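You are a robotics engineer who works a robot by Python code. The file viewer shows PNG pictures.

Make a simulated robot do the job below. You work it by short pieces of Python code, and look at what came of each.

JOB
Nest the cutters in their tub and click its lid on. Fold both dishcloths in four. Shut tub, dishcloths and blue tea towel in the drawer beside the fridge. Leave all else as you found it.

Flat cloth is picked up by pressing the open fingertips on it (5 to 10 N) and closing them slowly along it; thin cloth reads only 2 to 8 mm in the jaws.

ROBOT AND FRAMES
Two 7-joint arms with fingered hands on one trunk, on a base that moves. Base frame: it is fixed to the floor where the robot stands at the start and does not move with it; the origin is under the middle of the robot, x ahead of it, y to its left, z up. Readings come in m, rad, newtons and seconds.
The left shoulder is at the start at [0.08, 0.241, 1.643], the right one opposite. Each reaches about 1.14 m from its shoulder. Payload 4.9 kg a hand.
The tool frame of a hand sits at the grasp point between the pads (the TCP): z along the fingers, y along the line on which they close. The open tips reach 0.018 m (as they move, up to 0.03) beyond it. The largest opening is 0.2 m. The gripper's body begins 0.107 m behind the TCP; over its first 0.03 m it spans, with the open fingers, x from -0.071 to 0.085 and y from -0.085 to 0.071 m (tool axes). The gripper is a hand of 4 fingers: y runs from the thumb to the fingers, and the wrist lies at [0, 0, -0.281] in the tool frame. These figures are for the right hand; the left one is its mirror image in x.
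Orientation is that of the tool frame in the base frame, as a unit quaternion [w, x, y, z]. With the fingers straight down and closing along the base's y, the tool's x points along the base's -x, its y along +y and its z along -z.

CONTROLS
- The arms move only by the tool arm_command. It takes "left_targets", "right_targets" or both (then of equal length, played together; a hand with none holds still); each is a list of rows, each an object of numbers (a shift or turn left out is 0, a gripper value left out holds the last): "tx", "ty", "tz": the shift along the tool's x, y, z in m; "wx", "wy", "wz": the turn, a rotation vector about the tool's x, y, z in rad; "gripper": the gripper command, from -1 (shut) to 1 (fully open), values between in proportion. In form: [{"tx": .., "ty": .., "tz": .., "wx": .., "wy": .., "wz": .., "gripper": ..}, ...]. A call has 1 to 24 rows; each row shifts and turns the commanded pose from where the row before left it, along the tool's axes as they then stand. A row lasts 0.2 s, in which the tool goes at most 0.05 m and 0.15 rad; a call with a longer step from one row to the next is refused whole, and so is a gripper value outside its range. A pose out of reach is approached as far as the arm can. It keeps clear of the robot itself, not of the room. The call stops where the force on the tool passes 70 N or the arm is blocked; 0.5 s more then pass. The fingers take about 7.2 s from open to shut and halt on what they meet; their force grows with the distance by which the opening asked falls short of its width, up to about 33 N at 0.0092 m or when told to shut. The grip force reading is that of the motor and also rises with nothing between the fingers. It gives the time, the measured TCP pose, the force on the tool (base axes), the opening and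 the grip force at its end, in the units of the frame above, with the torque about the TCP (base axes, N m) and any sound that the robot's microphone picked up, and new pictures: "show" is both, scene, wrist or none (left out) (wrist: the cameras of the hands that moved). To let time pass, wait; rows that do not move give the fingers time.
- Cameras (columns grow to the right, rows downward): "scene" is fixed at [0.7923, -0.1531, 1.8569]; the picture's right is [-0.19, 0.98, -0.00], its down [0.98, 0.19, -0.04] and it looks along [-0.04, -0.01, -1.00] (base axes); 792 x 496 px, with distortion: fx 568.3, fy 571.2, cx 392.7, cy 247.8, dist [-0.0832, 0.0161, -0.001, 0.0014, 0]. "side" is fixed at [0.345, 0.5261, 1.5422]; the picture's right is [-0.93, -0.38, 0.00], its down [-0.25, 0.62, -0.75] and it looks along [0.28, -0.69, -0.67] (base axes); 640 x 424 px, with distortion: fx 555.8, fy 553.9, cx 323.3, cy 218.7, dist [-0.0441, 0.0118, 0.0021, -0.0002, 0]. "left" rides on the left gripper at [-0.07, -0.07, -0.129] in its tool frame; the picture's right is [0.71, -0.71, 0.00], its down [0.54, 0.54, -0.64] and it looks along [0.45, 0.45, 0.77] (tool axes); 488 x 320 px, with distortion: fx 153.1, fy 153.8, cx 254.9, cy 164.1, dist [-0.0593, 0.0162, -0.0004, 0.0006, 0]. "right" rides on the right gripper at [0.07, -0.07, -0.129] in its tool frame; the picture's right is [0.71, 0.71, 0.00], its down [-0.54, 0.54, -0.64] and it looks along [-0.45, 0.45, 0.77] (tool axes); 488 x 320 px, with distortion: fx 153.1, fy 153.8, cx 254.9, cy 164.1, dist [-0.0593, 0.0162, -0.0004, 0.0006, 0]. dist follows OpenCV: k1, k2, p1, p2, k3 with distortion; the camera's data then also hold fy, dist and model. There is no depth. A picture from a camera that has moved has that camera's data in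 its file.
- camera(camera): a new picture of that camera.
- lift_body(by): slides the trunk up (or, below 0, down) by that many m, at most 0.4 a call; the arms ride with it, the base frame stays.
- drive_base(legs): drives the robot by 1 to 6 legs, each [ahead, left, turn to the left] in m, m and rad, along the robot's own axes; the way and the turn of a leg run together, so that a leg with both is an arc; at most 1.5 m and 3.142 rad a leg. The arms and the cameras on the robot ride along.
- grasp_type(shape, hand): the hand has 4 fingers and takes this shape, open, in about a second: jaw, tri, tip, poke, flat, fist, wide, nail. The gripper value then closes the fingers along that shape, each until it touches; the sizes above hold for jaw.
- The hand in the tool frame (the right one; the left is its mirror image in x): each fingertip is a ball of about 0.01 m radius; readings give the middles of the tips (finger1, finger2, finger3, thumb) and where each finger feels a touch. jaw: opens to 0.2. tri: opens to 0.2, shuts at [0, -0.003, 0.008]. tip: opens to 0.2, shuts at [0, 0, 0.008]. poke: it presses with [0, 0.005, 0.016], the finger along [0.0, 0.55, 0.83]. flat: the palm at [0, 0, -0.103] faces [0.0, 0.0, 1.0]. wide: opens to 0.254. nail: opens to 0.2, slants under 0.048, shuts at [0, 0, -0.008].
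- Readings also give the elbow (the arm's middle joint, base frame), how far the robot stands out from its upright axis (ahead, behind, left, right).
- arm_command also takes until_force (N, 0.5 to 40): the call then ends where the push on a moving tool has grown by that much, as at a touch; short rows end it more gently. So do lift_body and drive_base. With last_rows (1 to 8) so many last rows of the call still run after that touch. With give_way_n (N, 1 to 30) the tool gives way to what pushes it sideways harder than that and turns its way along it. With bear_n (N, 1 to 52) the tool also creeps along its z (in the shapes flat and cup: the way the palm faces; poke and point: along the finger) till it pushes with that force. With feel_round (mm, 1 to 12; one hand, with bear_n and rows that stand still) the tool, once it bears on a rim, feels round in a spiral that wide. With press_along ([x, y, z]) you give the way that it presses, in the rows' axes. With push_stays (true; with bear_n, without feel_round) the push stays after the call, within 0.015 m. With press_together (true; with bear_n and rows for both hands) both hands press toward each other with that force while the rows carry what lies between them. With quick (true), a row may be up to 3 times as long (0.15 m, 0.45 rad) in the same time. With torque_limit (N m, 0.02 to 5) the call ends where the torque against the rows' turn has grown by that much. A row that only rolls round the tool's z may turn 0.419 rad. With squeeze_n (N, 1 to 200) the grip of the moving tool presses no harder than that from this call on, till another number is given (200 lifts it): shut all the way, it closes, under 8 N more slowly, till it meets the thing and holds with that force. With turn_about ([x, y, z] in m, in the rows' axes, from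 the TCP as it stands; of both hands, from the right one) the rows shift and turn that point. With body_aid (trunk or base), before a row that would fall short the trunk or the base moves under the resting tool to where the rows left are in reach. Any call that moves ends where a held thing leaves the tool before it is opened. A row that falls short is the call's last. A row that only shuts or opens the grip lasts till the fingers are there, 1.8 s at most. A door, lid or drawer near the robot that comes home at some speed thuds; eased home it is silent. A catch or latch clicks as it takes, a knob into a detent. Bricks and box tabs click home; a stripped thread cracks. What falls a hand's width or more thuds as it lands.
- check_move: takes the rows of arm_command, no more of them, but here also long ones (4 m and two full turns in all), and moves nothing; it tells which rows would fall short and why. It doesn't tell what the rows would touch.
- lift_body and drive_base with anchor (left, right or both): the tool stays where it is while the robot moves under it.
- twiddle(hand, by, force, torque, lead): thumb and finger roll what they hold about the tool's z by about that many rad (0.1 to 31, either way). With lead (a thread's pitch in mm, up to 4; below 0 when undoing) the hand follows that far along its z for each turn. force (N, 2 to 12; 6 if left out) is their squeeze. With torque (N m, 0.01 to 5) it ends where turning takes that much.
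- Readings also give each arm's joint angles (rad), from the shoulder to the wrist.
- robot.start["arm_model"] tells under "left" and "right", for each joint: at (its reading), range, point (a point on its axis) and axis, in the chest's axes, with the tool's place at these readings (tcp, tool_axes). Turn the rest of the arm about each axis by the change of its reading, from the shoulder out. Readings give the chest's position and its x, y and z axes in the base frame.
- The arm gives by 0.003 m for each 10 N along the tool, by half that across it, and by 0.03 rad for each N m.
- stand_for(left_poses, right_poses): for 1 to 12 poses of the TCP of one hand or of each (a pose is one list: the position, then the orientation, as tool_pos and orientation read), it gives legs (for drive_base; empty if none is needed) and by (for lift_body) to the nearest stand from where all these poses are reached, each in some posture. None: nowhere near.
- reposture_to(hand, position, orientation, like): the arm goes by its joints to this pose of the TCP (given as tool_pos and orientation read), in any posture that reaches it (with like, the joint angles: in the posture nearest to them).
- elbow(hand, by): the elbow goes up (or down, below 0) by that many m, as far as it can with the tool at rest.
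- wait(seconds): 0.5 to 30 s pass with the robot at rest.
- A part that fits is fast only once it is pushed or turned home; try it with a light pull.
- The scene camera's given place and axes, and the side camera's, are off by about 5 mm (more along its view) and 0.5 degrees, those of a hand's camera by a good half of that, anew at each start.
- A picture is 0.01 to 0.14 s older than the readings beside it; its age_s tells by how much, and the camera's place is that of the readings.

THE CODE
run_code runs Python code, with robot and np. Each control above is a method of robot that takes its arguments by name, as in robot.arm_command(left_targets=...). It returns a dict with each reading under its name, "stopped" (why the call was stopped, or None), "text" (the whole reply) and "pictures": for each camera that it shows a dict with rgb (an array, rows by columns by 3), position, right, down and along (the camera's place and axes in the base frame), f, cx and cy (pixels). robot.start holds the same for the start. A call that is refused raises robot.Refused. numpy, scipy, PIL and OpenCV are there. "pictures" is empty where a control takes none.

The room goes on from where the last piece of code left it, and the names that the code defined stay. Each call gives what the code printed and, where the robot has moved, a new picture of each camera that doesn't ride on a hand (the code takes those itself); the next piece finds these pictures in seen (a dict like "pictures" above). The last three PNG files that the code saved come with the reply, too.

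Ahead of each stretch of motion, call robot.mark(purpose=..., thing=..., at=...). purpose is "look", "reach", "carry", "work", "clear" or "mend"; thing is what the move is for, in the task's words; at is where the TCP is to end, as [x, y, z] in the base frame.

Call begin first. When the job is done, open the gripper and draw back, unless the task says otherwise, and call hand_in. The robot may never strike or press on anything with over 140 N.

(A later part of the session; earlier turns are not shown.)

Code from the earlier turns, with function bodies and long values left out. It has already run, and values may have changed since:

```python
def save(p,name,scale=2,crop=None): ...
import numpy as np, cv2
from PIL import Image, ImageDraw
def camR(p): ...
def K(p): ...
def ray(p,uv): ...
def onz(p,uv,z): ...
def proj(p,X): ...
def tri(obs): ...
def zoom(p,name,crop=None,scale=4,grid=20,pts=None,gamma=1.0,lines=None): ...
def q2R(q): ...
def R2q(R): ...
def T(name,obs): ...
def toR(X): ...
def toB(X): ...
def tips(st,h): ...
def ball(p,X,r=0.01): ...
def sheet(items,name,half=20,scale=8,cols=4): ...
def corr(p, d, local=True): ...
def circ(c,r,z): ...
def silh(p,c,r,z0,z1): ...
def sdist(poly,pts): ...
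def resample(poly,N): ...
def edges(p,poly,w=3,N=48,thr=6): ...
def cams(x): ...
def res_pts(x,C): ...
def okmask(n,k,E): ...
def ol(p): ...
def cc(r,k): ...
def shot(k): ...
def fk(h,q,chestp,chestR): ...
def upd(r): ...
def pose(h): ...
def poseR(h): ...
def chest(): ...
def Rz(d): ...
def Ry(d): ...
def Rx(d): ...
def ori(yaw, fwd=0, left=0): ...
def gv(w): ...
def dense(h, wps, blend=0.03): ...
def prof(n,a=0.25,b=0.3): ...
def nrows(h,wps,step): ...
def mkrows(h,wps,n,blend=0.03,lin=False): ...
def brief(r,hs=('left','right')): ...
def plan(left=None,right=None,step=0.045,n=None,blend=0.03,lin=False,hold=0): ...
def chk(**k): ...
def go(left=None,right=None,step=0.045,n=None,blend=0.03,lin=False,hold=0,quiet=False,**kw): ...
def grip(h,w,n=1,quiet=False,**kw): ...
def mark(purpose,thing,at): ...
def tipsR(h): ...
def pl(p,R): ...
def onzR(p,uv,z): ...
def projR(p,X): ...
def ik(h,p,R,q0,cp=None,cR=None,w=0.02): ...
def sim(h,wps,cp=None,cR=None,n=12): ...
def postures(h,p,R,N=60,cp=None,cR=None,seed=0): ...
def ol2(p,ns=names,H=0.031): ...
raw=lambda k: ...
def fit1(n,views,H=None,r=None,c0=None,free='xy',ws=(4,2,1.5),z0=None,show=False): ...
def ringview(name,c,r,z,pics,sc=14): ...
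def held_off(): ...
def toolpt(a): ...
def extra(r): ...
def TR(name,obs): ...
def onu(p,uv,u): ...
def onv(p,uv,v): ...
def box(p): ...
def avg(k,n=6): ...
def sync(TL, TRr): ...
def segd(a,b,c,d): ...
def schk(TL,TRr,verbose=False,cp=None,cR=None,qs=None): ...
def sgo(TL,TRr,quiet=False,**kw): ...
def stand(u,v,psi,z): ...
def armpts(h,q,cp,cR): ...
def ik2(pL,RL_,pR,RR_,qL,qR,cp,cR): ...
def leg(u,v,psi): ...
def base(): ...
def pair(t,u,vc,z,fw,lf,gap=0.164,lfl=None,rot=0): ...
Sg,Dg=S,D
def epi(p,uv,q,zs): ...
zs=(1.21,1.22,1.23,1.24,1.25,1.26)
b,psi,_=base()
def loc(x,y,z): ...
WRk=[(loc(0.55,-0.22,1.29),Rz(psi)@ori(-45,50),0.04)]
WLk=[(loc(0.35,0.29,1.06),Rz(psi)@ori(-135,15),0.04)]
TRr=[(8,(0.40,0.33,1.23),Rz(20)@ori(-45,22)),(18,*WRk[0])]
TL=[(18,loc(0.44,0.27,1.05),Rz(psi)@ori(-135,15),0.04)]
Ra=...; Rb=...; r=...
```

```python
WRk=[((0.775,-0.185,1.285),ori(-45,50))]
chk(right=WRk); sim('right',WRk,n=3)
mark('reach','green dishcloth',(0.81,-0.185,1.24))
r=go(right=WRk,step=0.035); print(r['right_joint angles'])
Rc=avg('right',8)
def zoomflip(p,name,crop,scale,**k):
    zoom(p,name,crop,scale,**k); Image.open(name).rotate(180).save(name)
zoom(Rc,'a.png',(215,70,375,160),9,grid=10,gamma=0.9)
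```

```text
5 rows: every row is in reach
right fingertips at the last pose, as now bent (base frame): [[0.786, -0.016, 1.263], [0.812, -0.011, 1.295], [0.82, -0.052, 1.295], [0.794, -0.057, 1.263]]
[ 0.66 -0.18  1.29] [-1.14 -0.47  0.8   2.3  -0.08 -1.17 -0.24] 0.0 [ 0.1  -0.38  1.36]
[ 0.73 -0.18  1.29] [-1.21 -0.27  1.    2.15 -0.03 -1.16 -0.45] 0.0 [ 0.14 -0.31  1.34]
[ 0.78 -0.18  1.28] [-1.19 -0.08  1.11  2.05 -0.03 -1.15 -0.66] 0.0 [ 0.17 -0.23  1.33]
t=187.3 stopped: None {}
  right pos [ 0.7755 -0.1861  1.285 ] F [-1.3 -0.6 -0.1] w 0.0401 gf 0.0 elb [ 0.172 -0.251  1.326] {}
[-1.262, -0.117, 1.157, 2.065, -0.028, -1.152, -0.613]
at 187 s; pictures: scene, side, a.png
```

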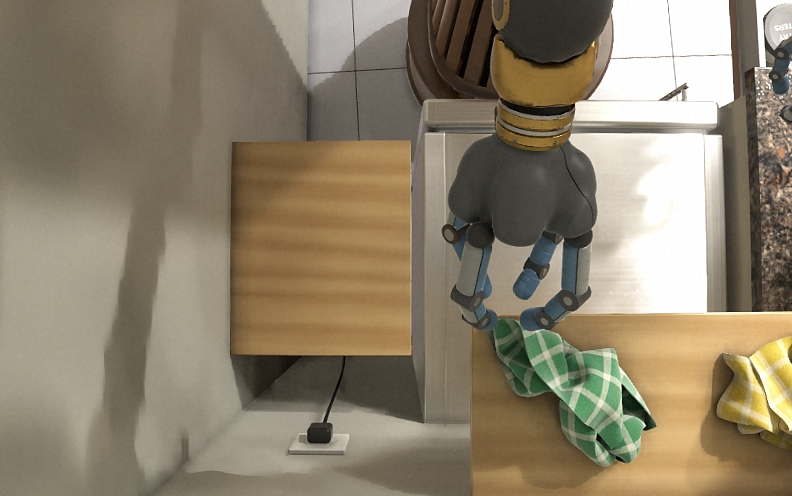

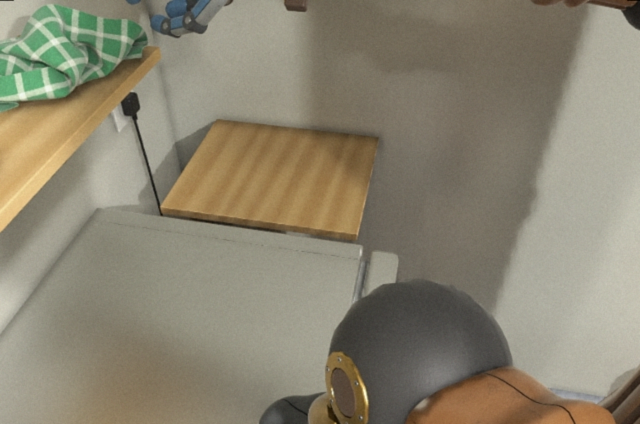

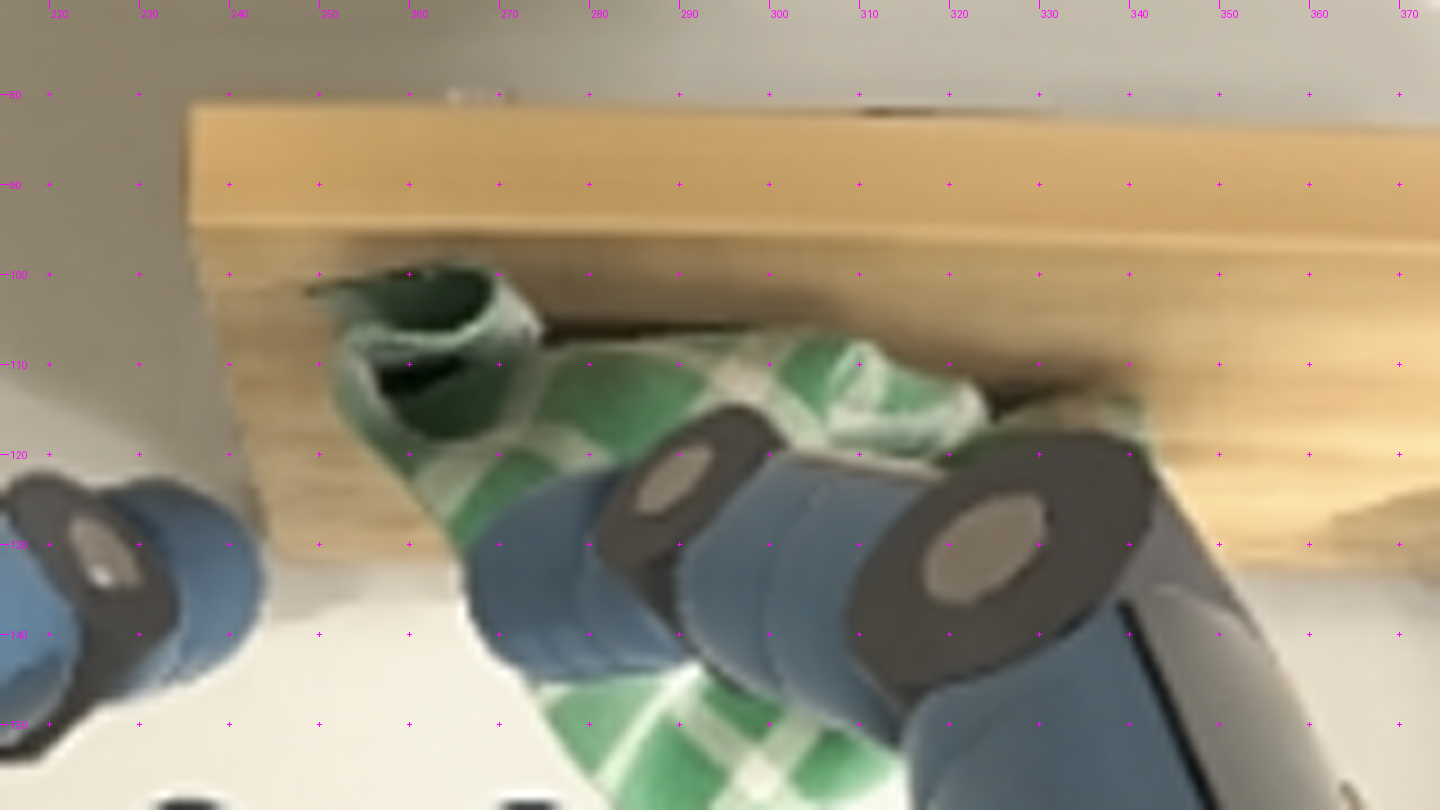

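```python
S=avg('scene',6); D=avg('side',6); Rw=avg('right',4)
zoom(S,'a.png',scale=2,grid=50)
zoom(D,'b.png',scale=2,grid=50)
zoom(Rw,'c.png',scale=3,grid=40)
print(base()); print(poseR('left'),poseR('right'))
```

```text
(array([0.0599, 0.0345]), np.float64(1.1459155902616458), 1.7721)
(array([0.4947, 0.3072, 1.0509]), array([[ 0.6725,  0.6948,  0.2548],
       [ 0.7179, -0.6961,  0.0033],
       [ 0.1796,  0.1807, -0.967 ]])) (array([ 0.7755, -0.1861,  1.285 ]), array([[-0.4567,  0.453 ,  0.7657],
       [ 0.7052,  0.709 ,  0.0011],
       [-0.5424,  0.5404, -0.6432]]))
at 187 s; pictures: a.png, b.png, c.png
```

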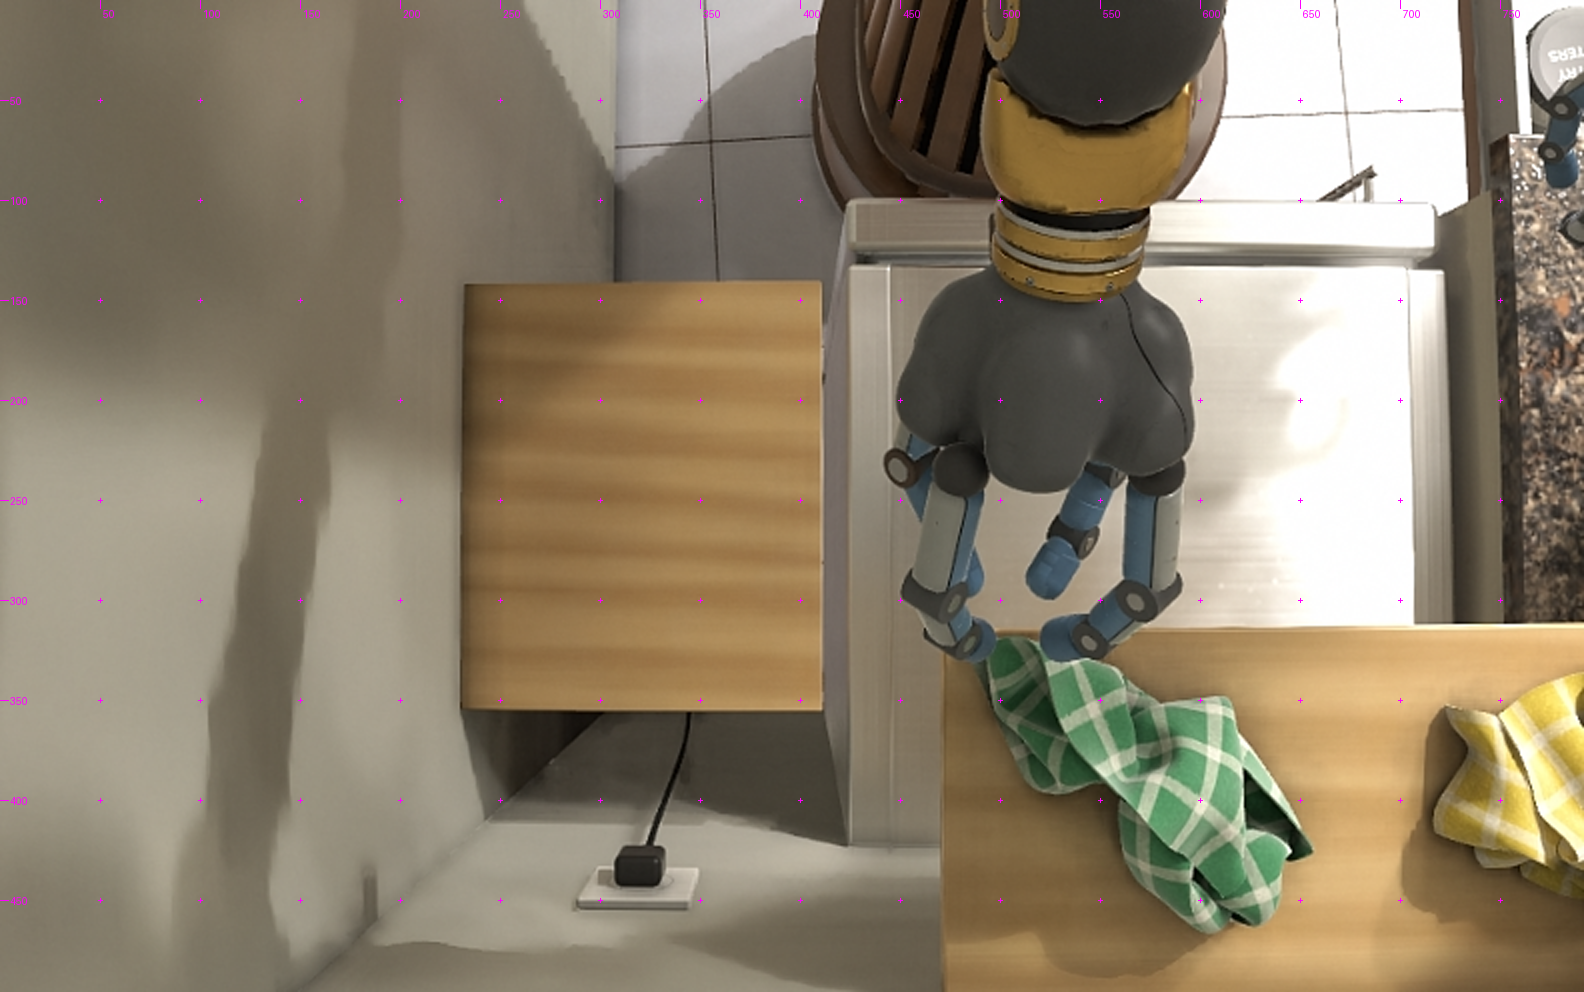

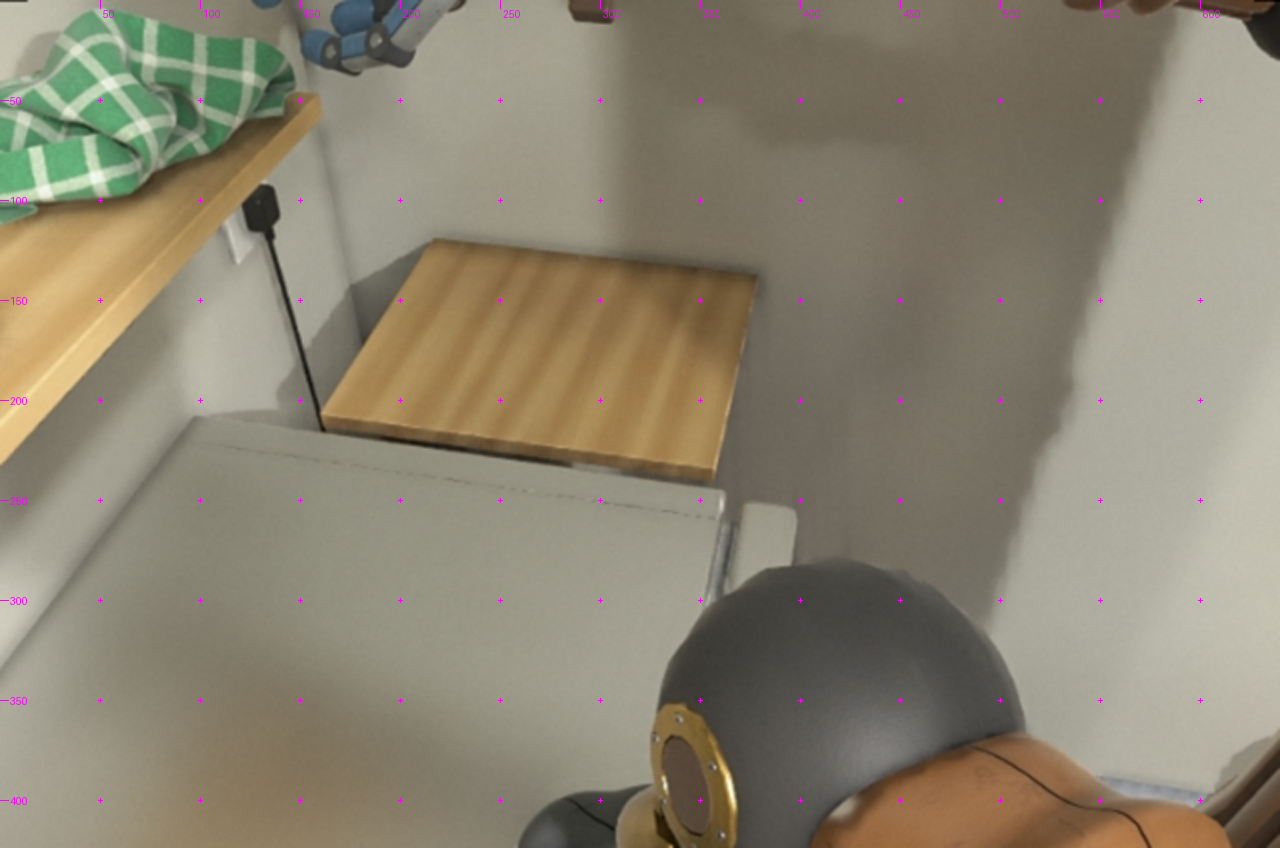

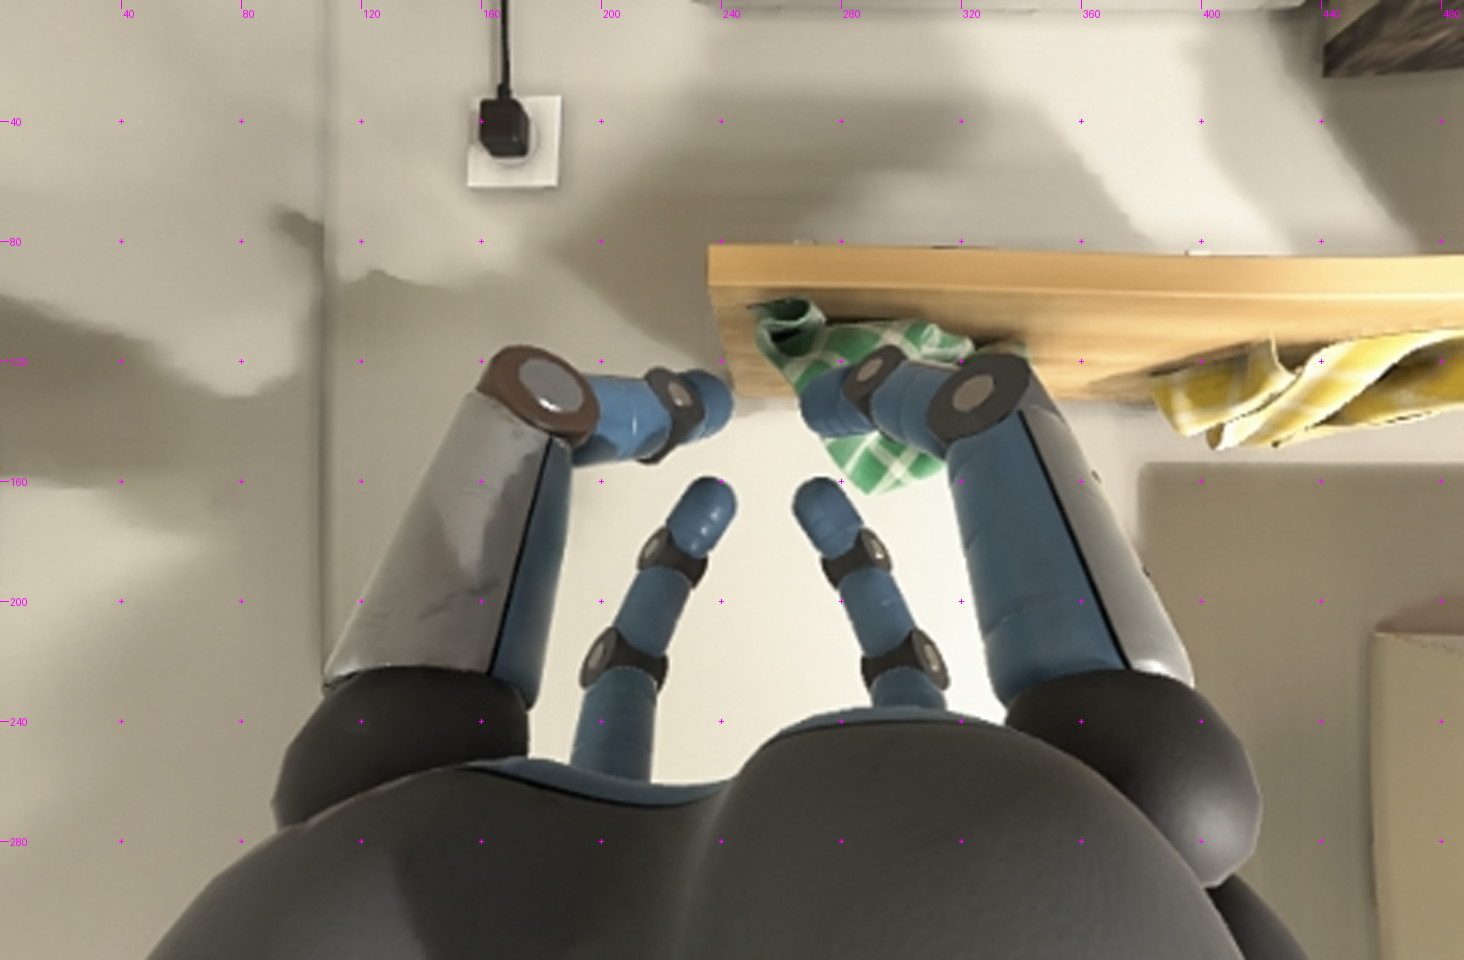

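```python
zoom(Sg,'a.png',crop=(465,300,675,480),scale=7,grid=20,gamma=0.8)
zoom(Rw,'b.png',crop=(230,80,350,170),scale=12,grid=10,gamma=0.7)
zoom(Dg,'c.png',crop=(0,0,170,125),scale=8,grid=20,gamma=0.8)
```

```text
at 187 s; pictures: a.png, b.png, c.png
```

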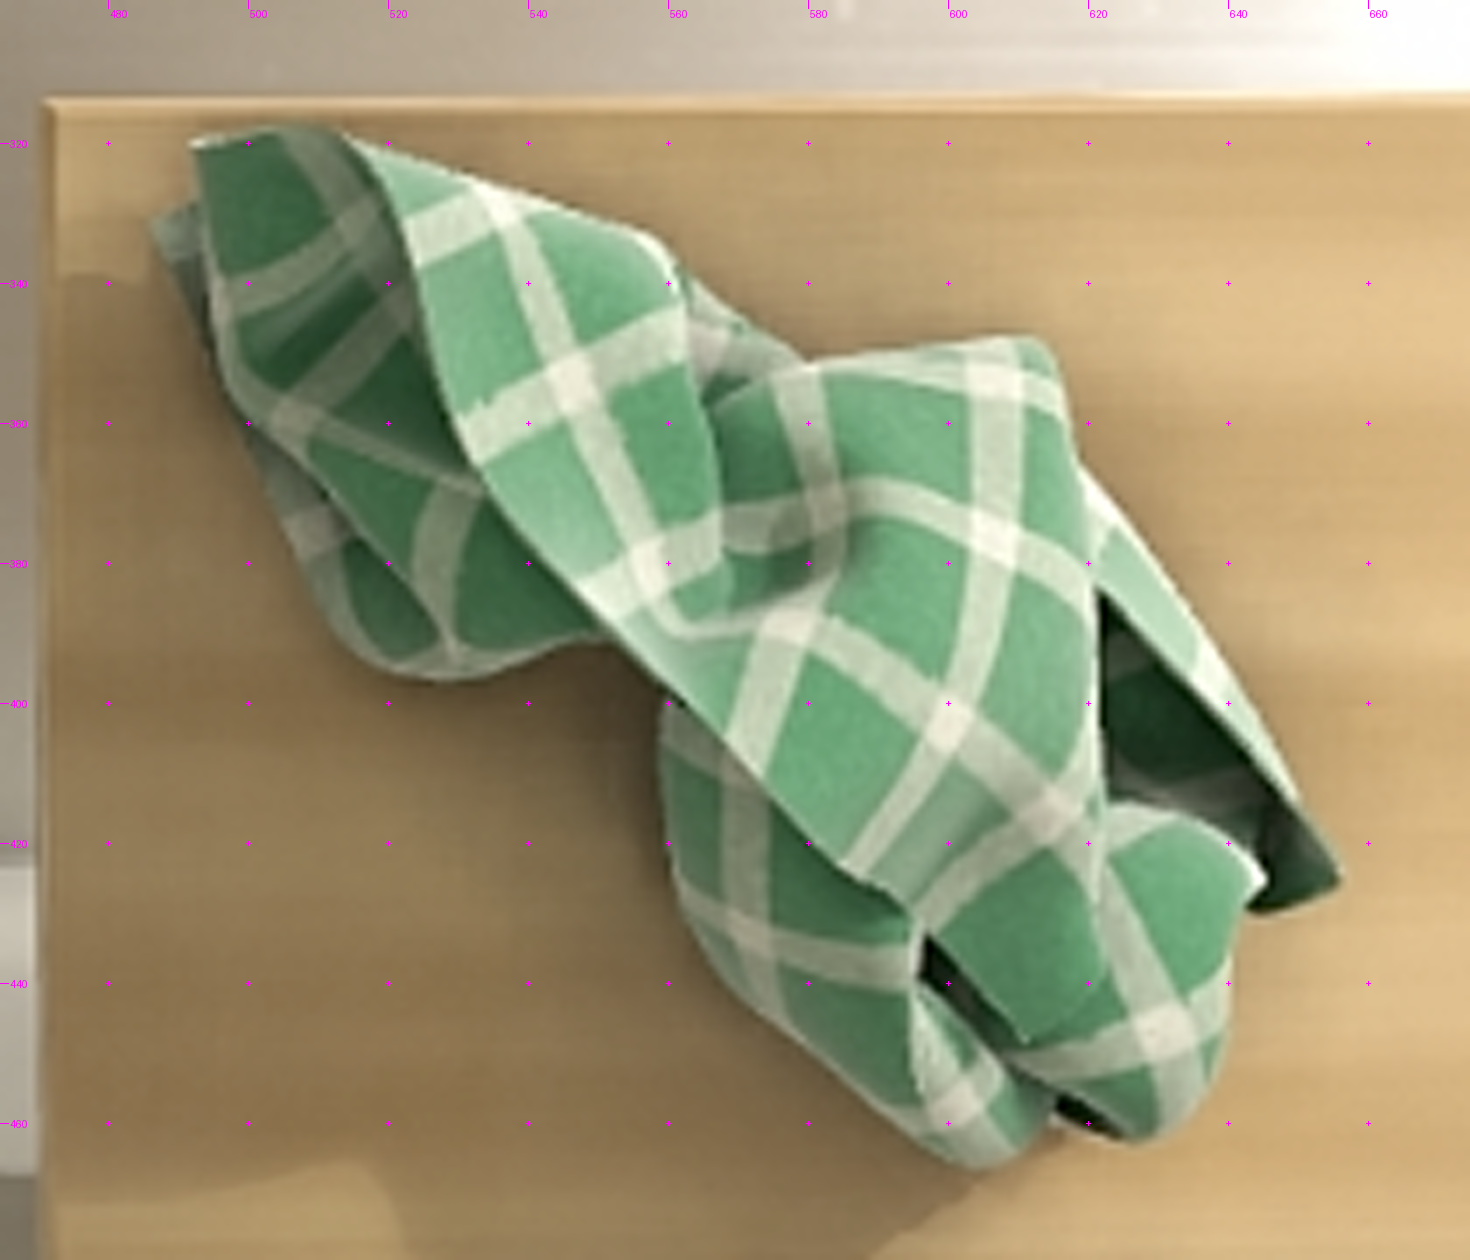

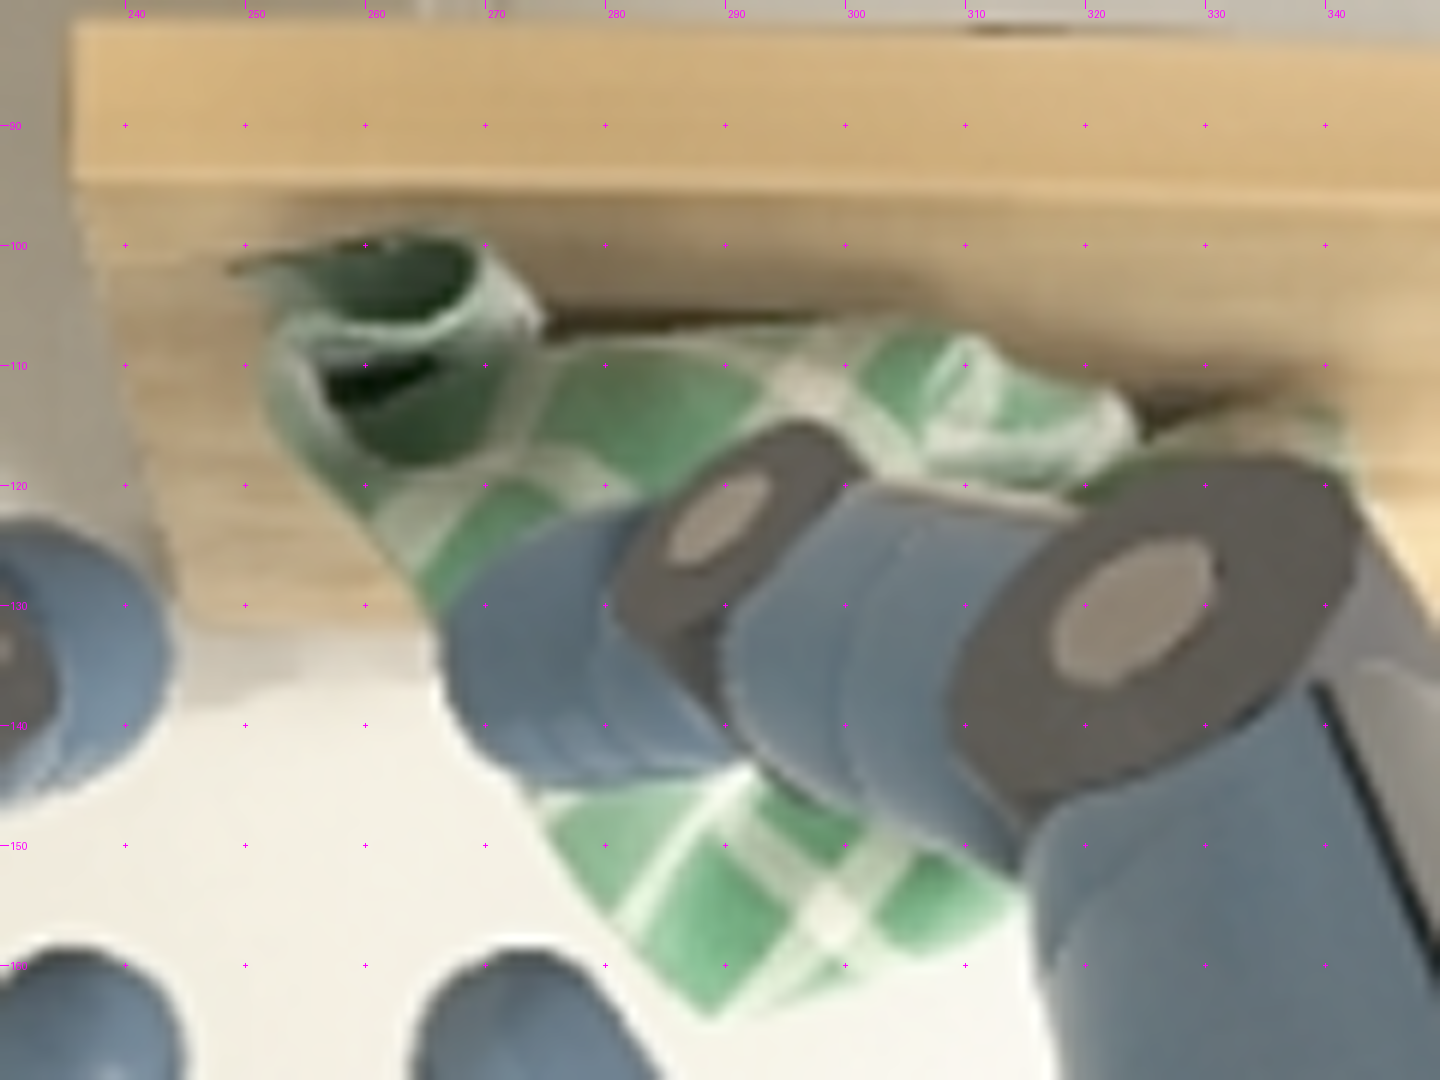

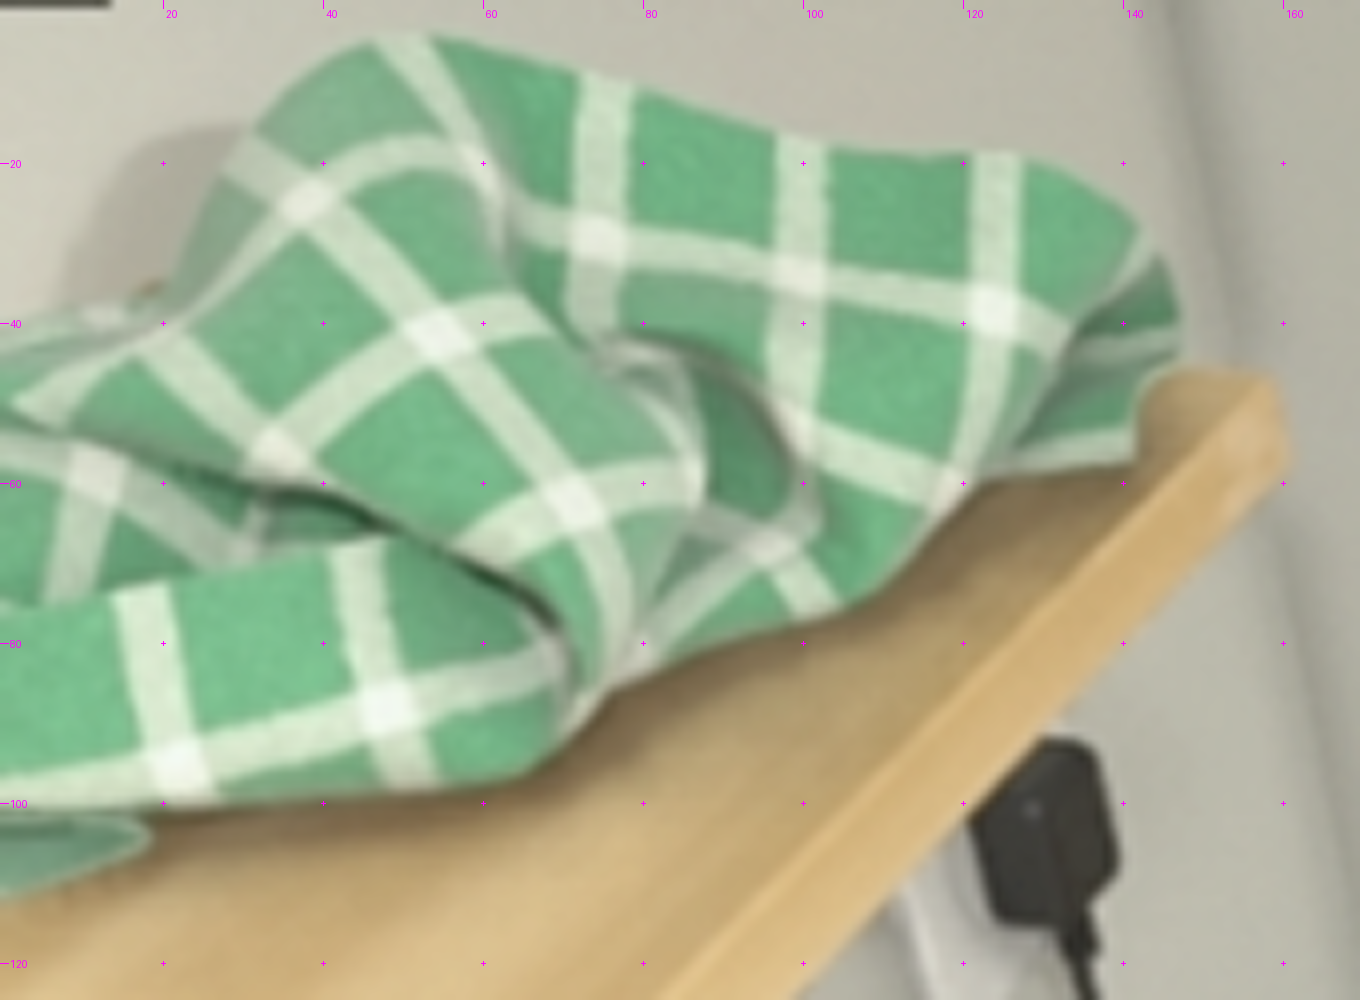

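```python
from PIL import Image, ImageDraw
def epiplot(q,name,crop,scale,p,uvs,zs=np.arange(1.205,1.29,0.01),gamma=0.7):
    im=(255*(q['rgb']/255.)**gamma).astype(np.uint8)[crop[1]:crop[3],crop[0]:crop[2]]
    I=Image.fromarray(im).resize((im.shape[1]*scale,im.shape[0]*scale),Image.BICUBIC); d=ImageDraw.Draw(I)
    cols=['red','blue','magenta','orange','cyan','yellow','white','black']
    for i,uv in enumerate(uvs):
        P=[(np.array(projR(q,onzR(p,uv,z)))-crop[:2]+0.5)*scale for z in zs]
        d.line([tuple(x) for x in P],fill=cols[i%8])
        for x,z in zip(P,zs): d.ellipse([x[0]-2,x[1]-2,x[0]+2,x[1]+2],fill=cols[i%8])
        d.text(tuple(P[-1]),str(uv),fill=cols[i%8])
    I.save(name)
uvs=[(492,320),(486,331),(505,318),(514,319),(519,326),(523,337),(496,345),(530,362)]
epiplot(Rw,'a.png',(235,85,305,150),18,Sg,uvs)
epiplot(Dg,'b.png',(80,0,170,85),14,Sg,uvs)
Rw2=dict(Rw); 
im=Image.fromarray((255*(Rw['rgb'][88:135,240:295]/255.)**0.55).astype(np.uint8)).rotate(180).resize((55*22,47*22),Image.LANCZOS); im.save('c.png')
```

```text
at 187 s; pictures: a.png, b.png, c.png
```

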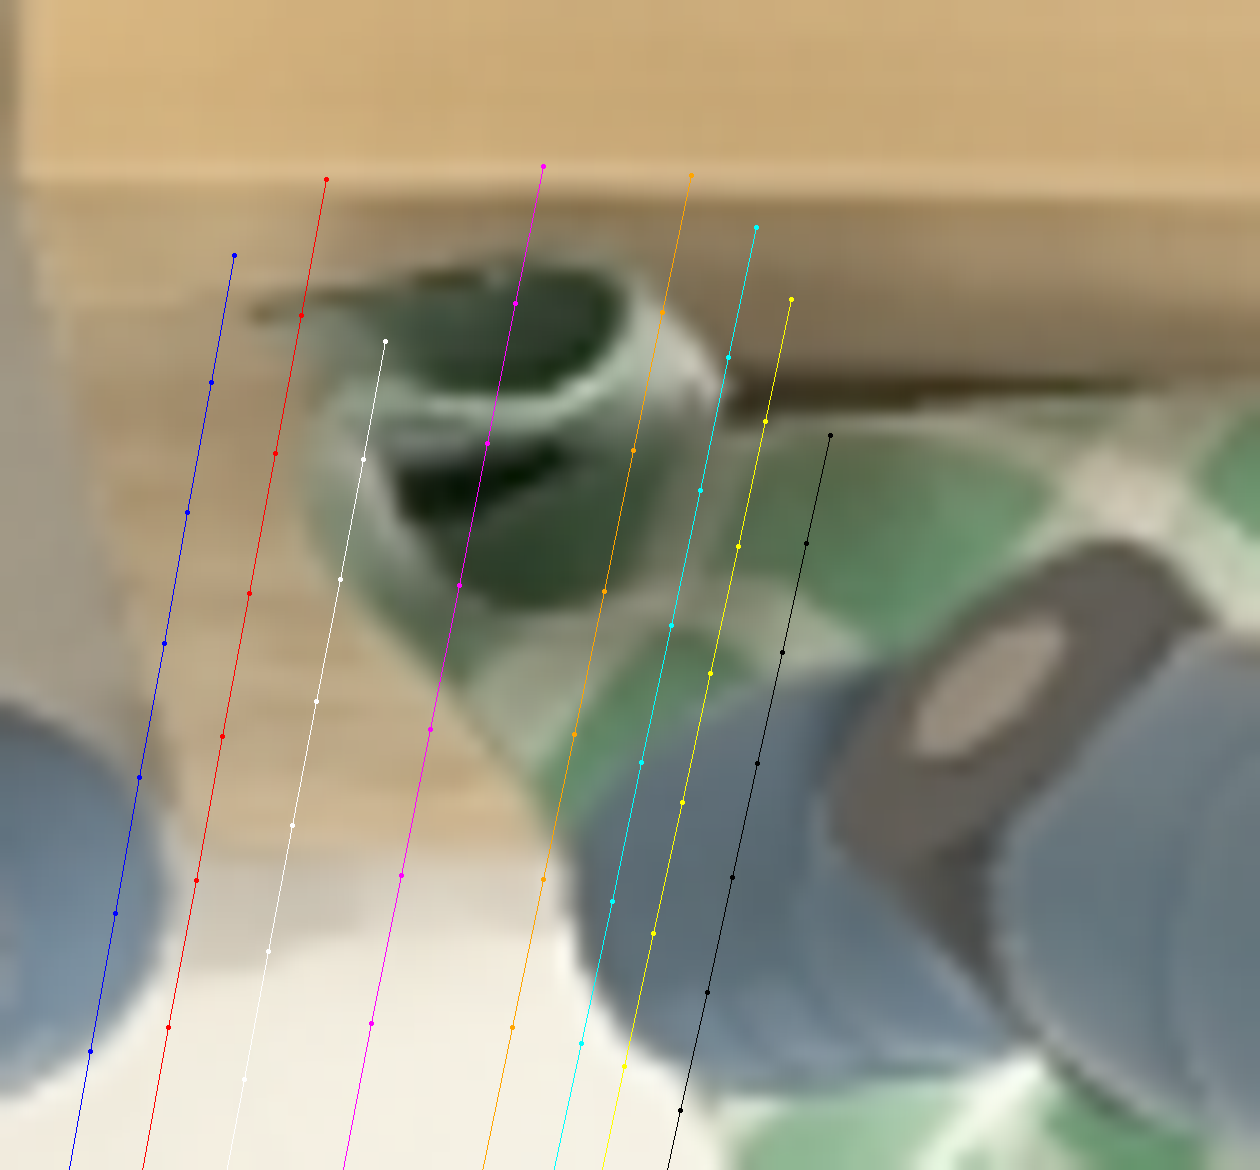

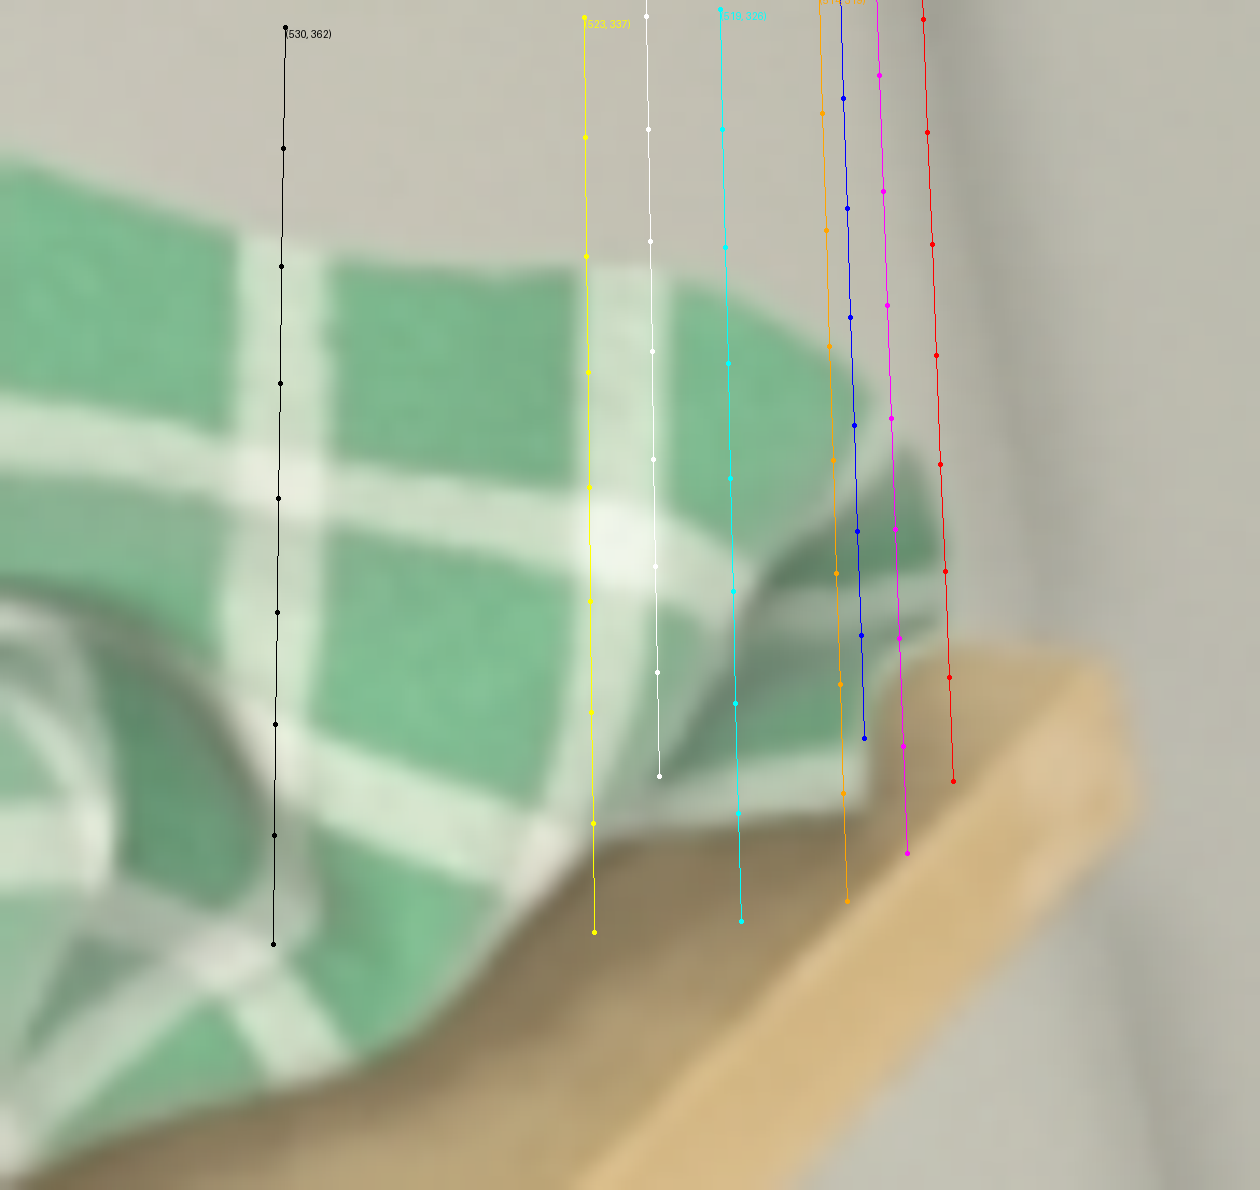

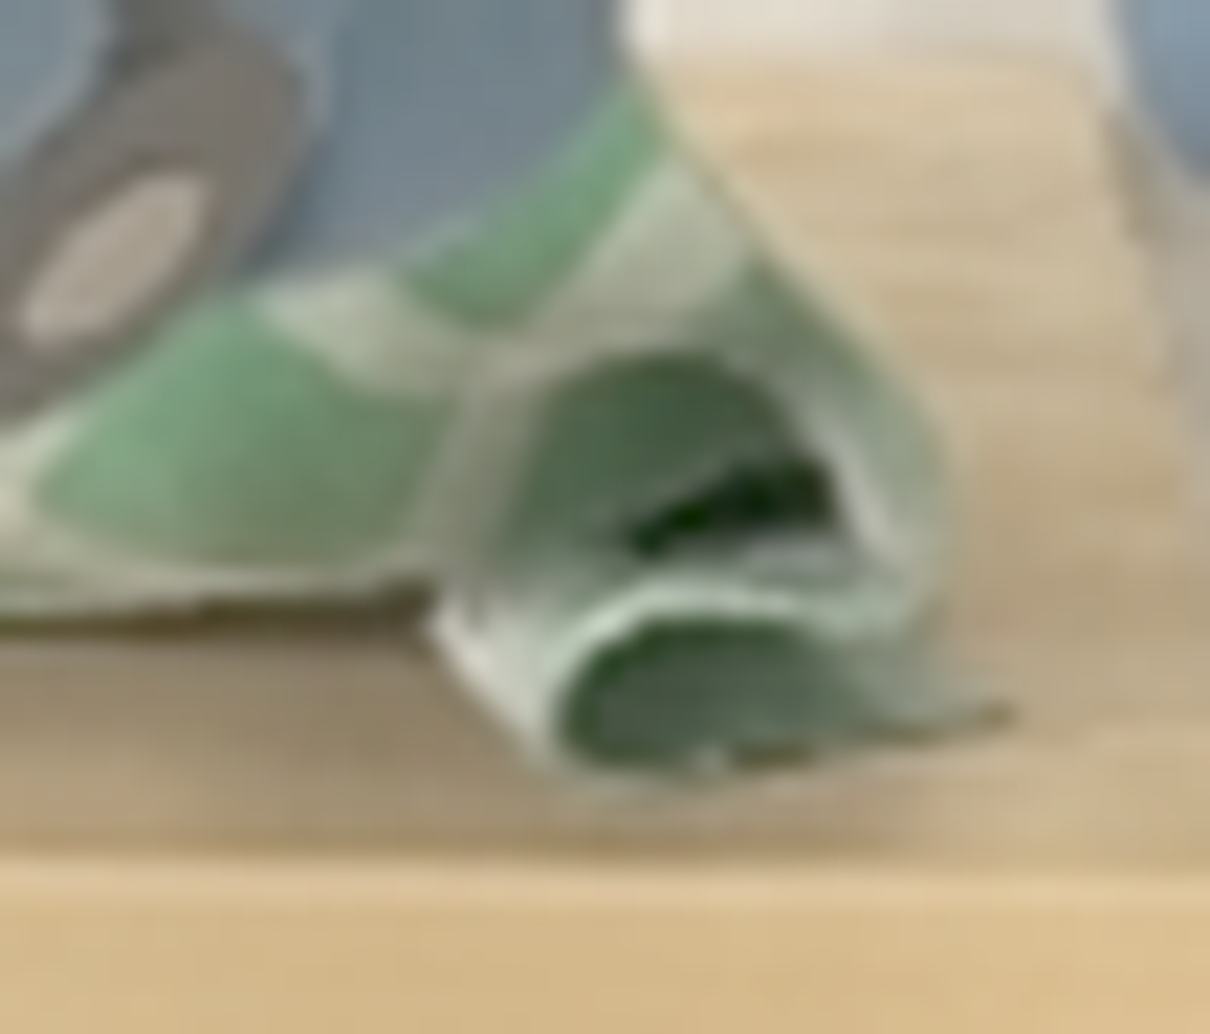

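```python
for p,n in ((Ra,'a.png'),(Rb,'b.png')):
    print(toR(p['position']).round(3), np.round(projR(p,[0.928,0,1.21])), np.round(projR(p,[0.84,0.068,1.22])))
    c=np.array(projR(p,[0.87,0.0,1.23])).round().astype(int)
    crop=(max(c[0]-90,0),max(c[1]-45,0),min(c[0]+110,488),min(c[1]+45,320))
    im=Image.fromarray((255*(p['rgb'][crop[1]:crop[3],crop[0]:crop[2]]/255.)**0.8).astype(np.uint8)).rotate(180); im.resize((im.width*8,im.height*8),Image.LANCZOS).save(n); print(crop)
zoom(S,'c.png',crop=(580,320,792,480),scale=7,grid=20,gamma=0.8)
```

```text
[0.466 0.114 1.3  ] [ 73. 119.] [111. 120.]
(0, np.int64(78), np.int64(170), np.int64(168))
[ 0.453 -0.182  1.301] [310. 136.] [348. 134.]
(np.int64(228), np.int64(94), np.int64(428), np.int64(184))
at 187 s; pictures: a.png, b.png, c.png
```

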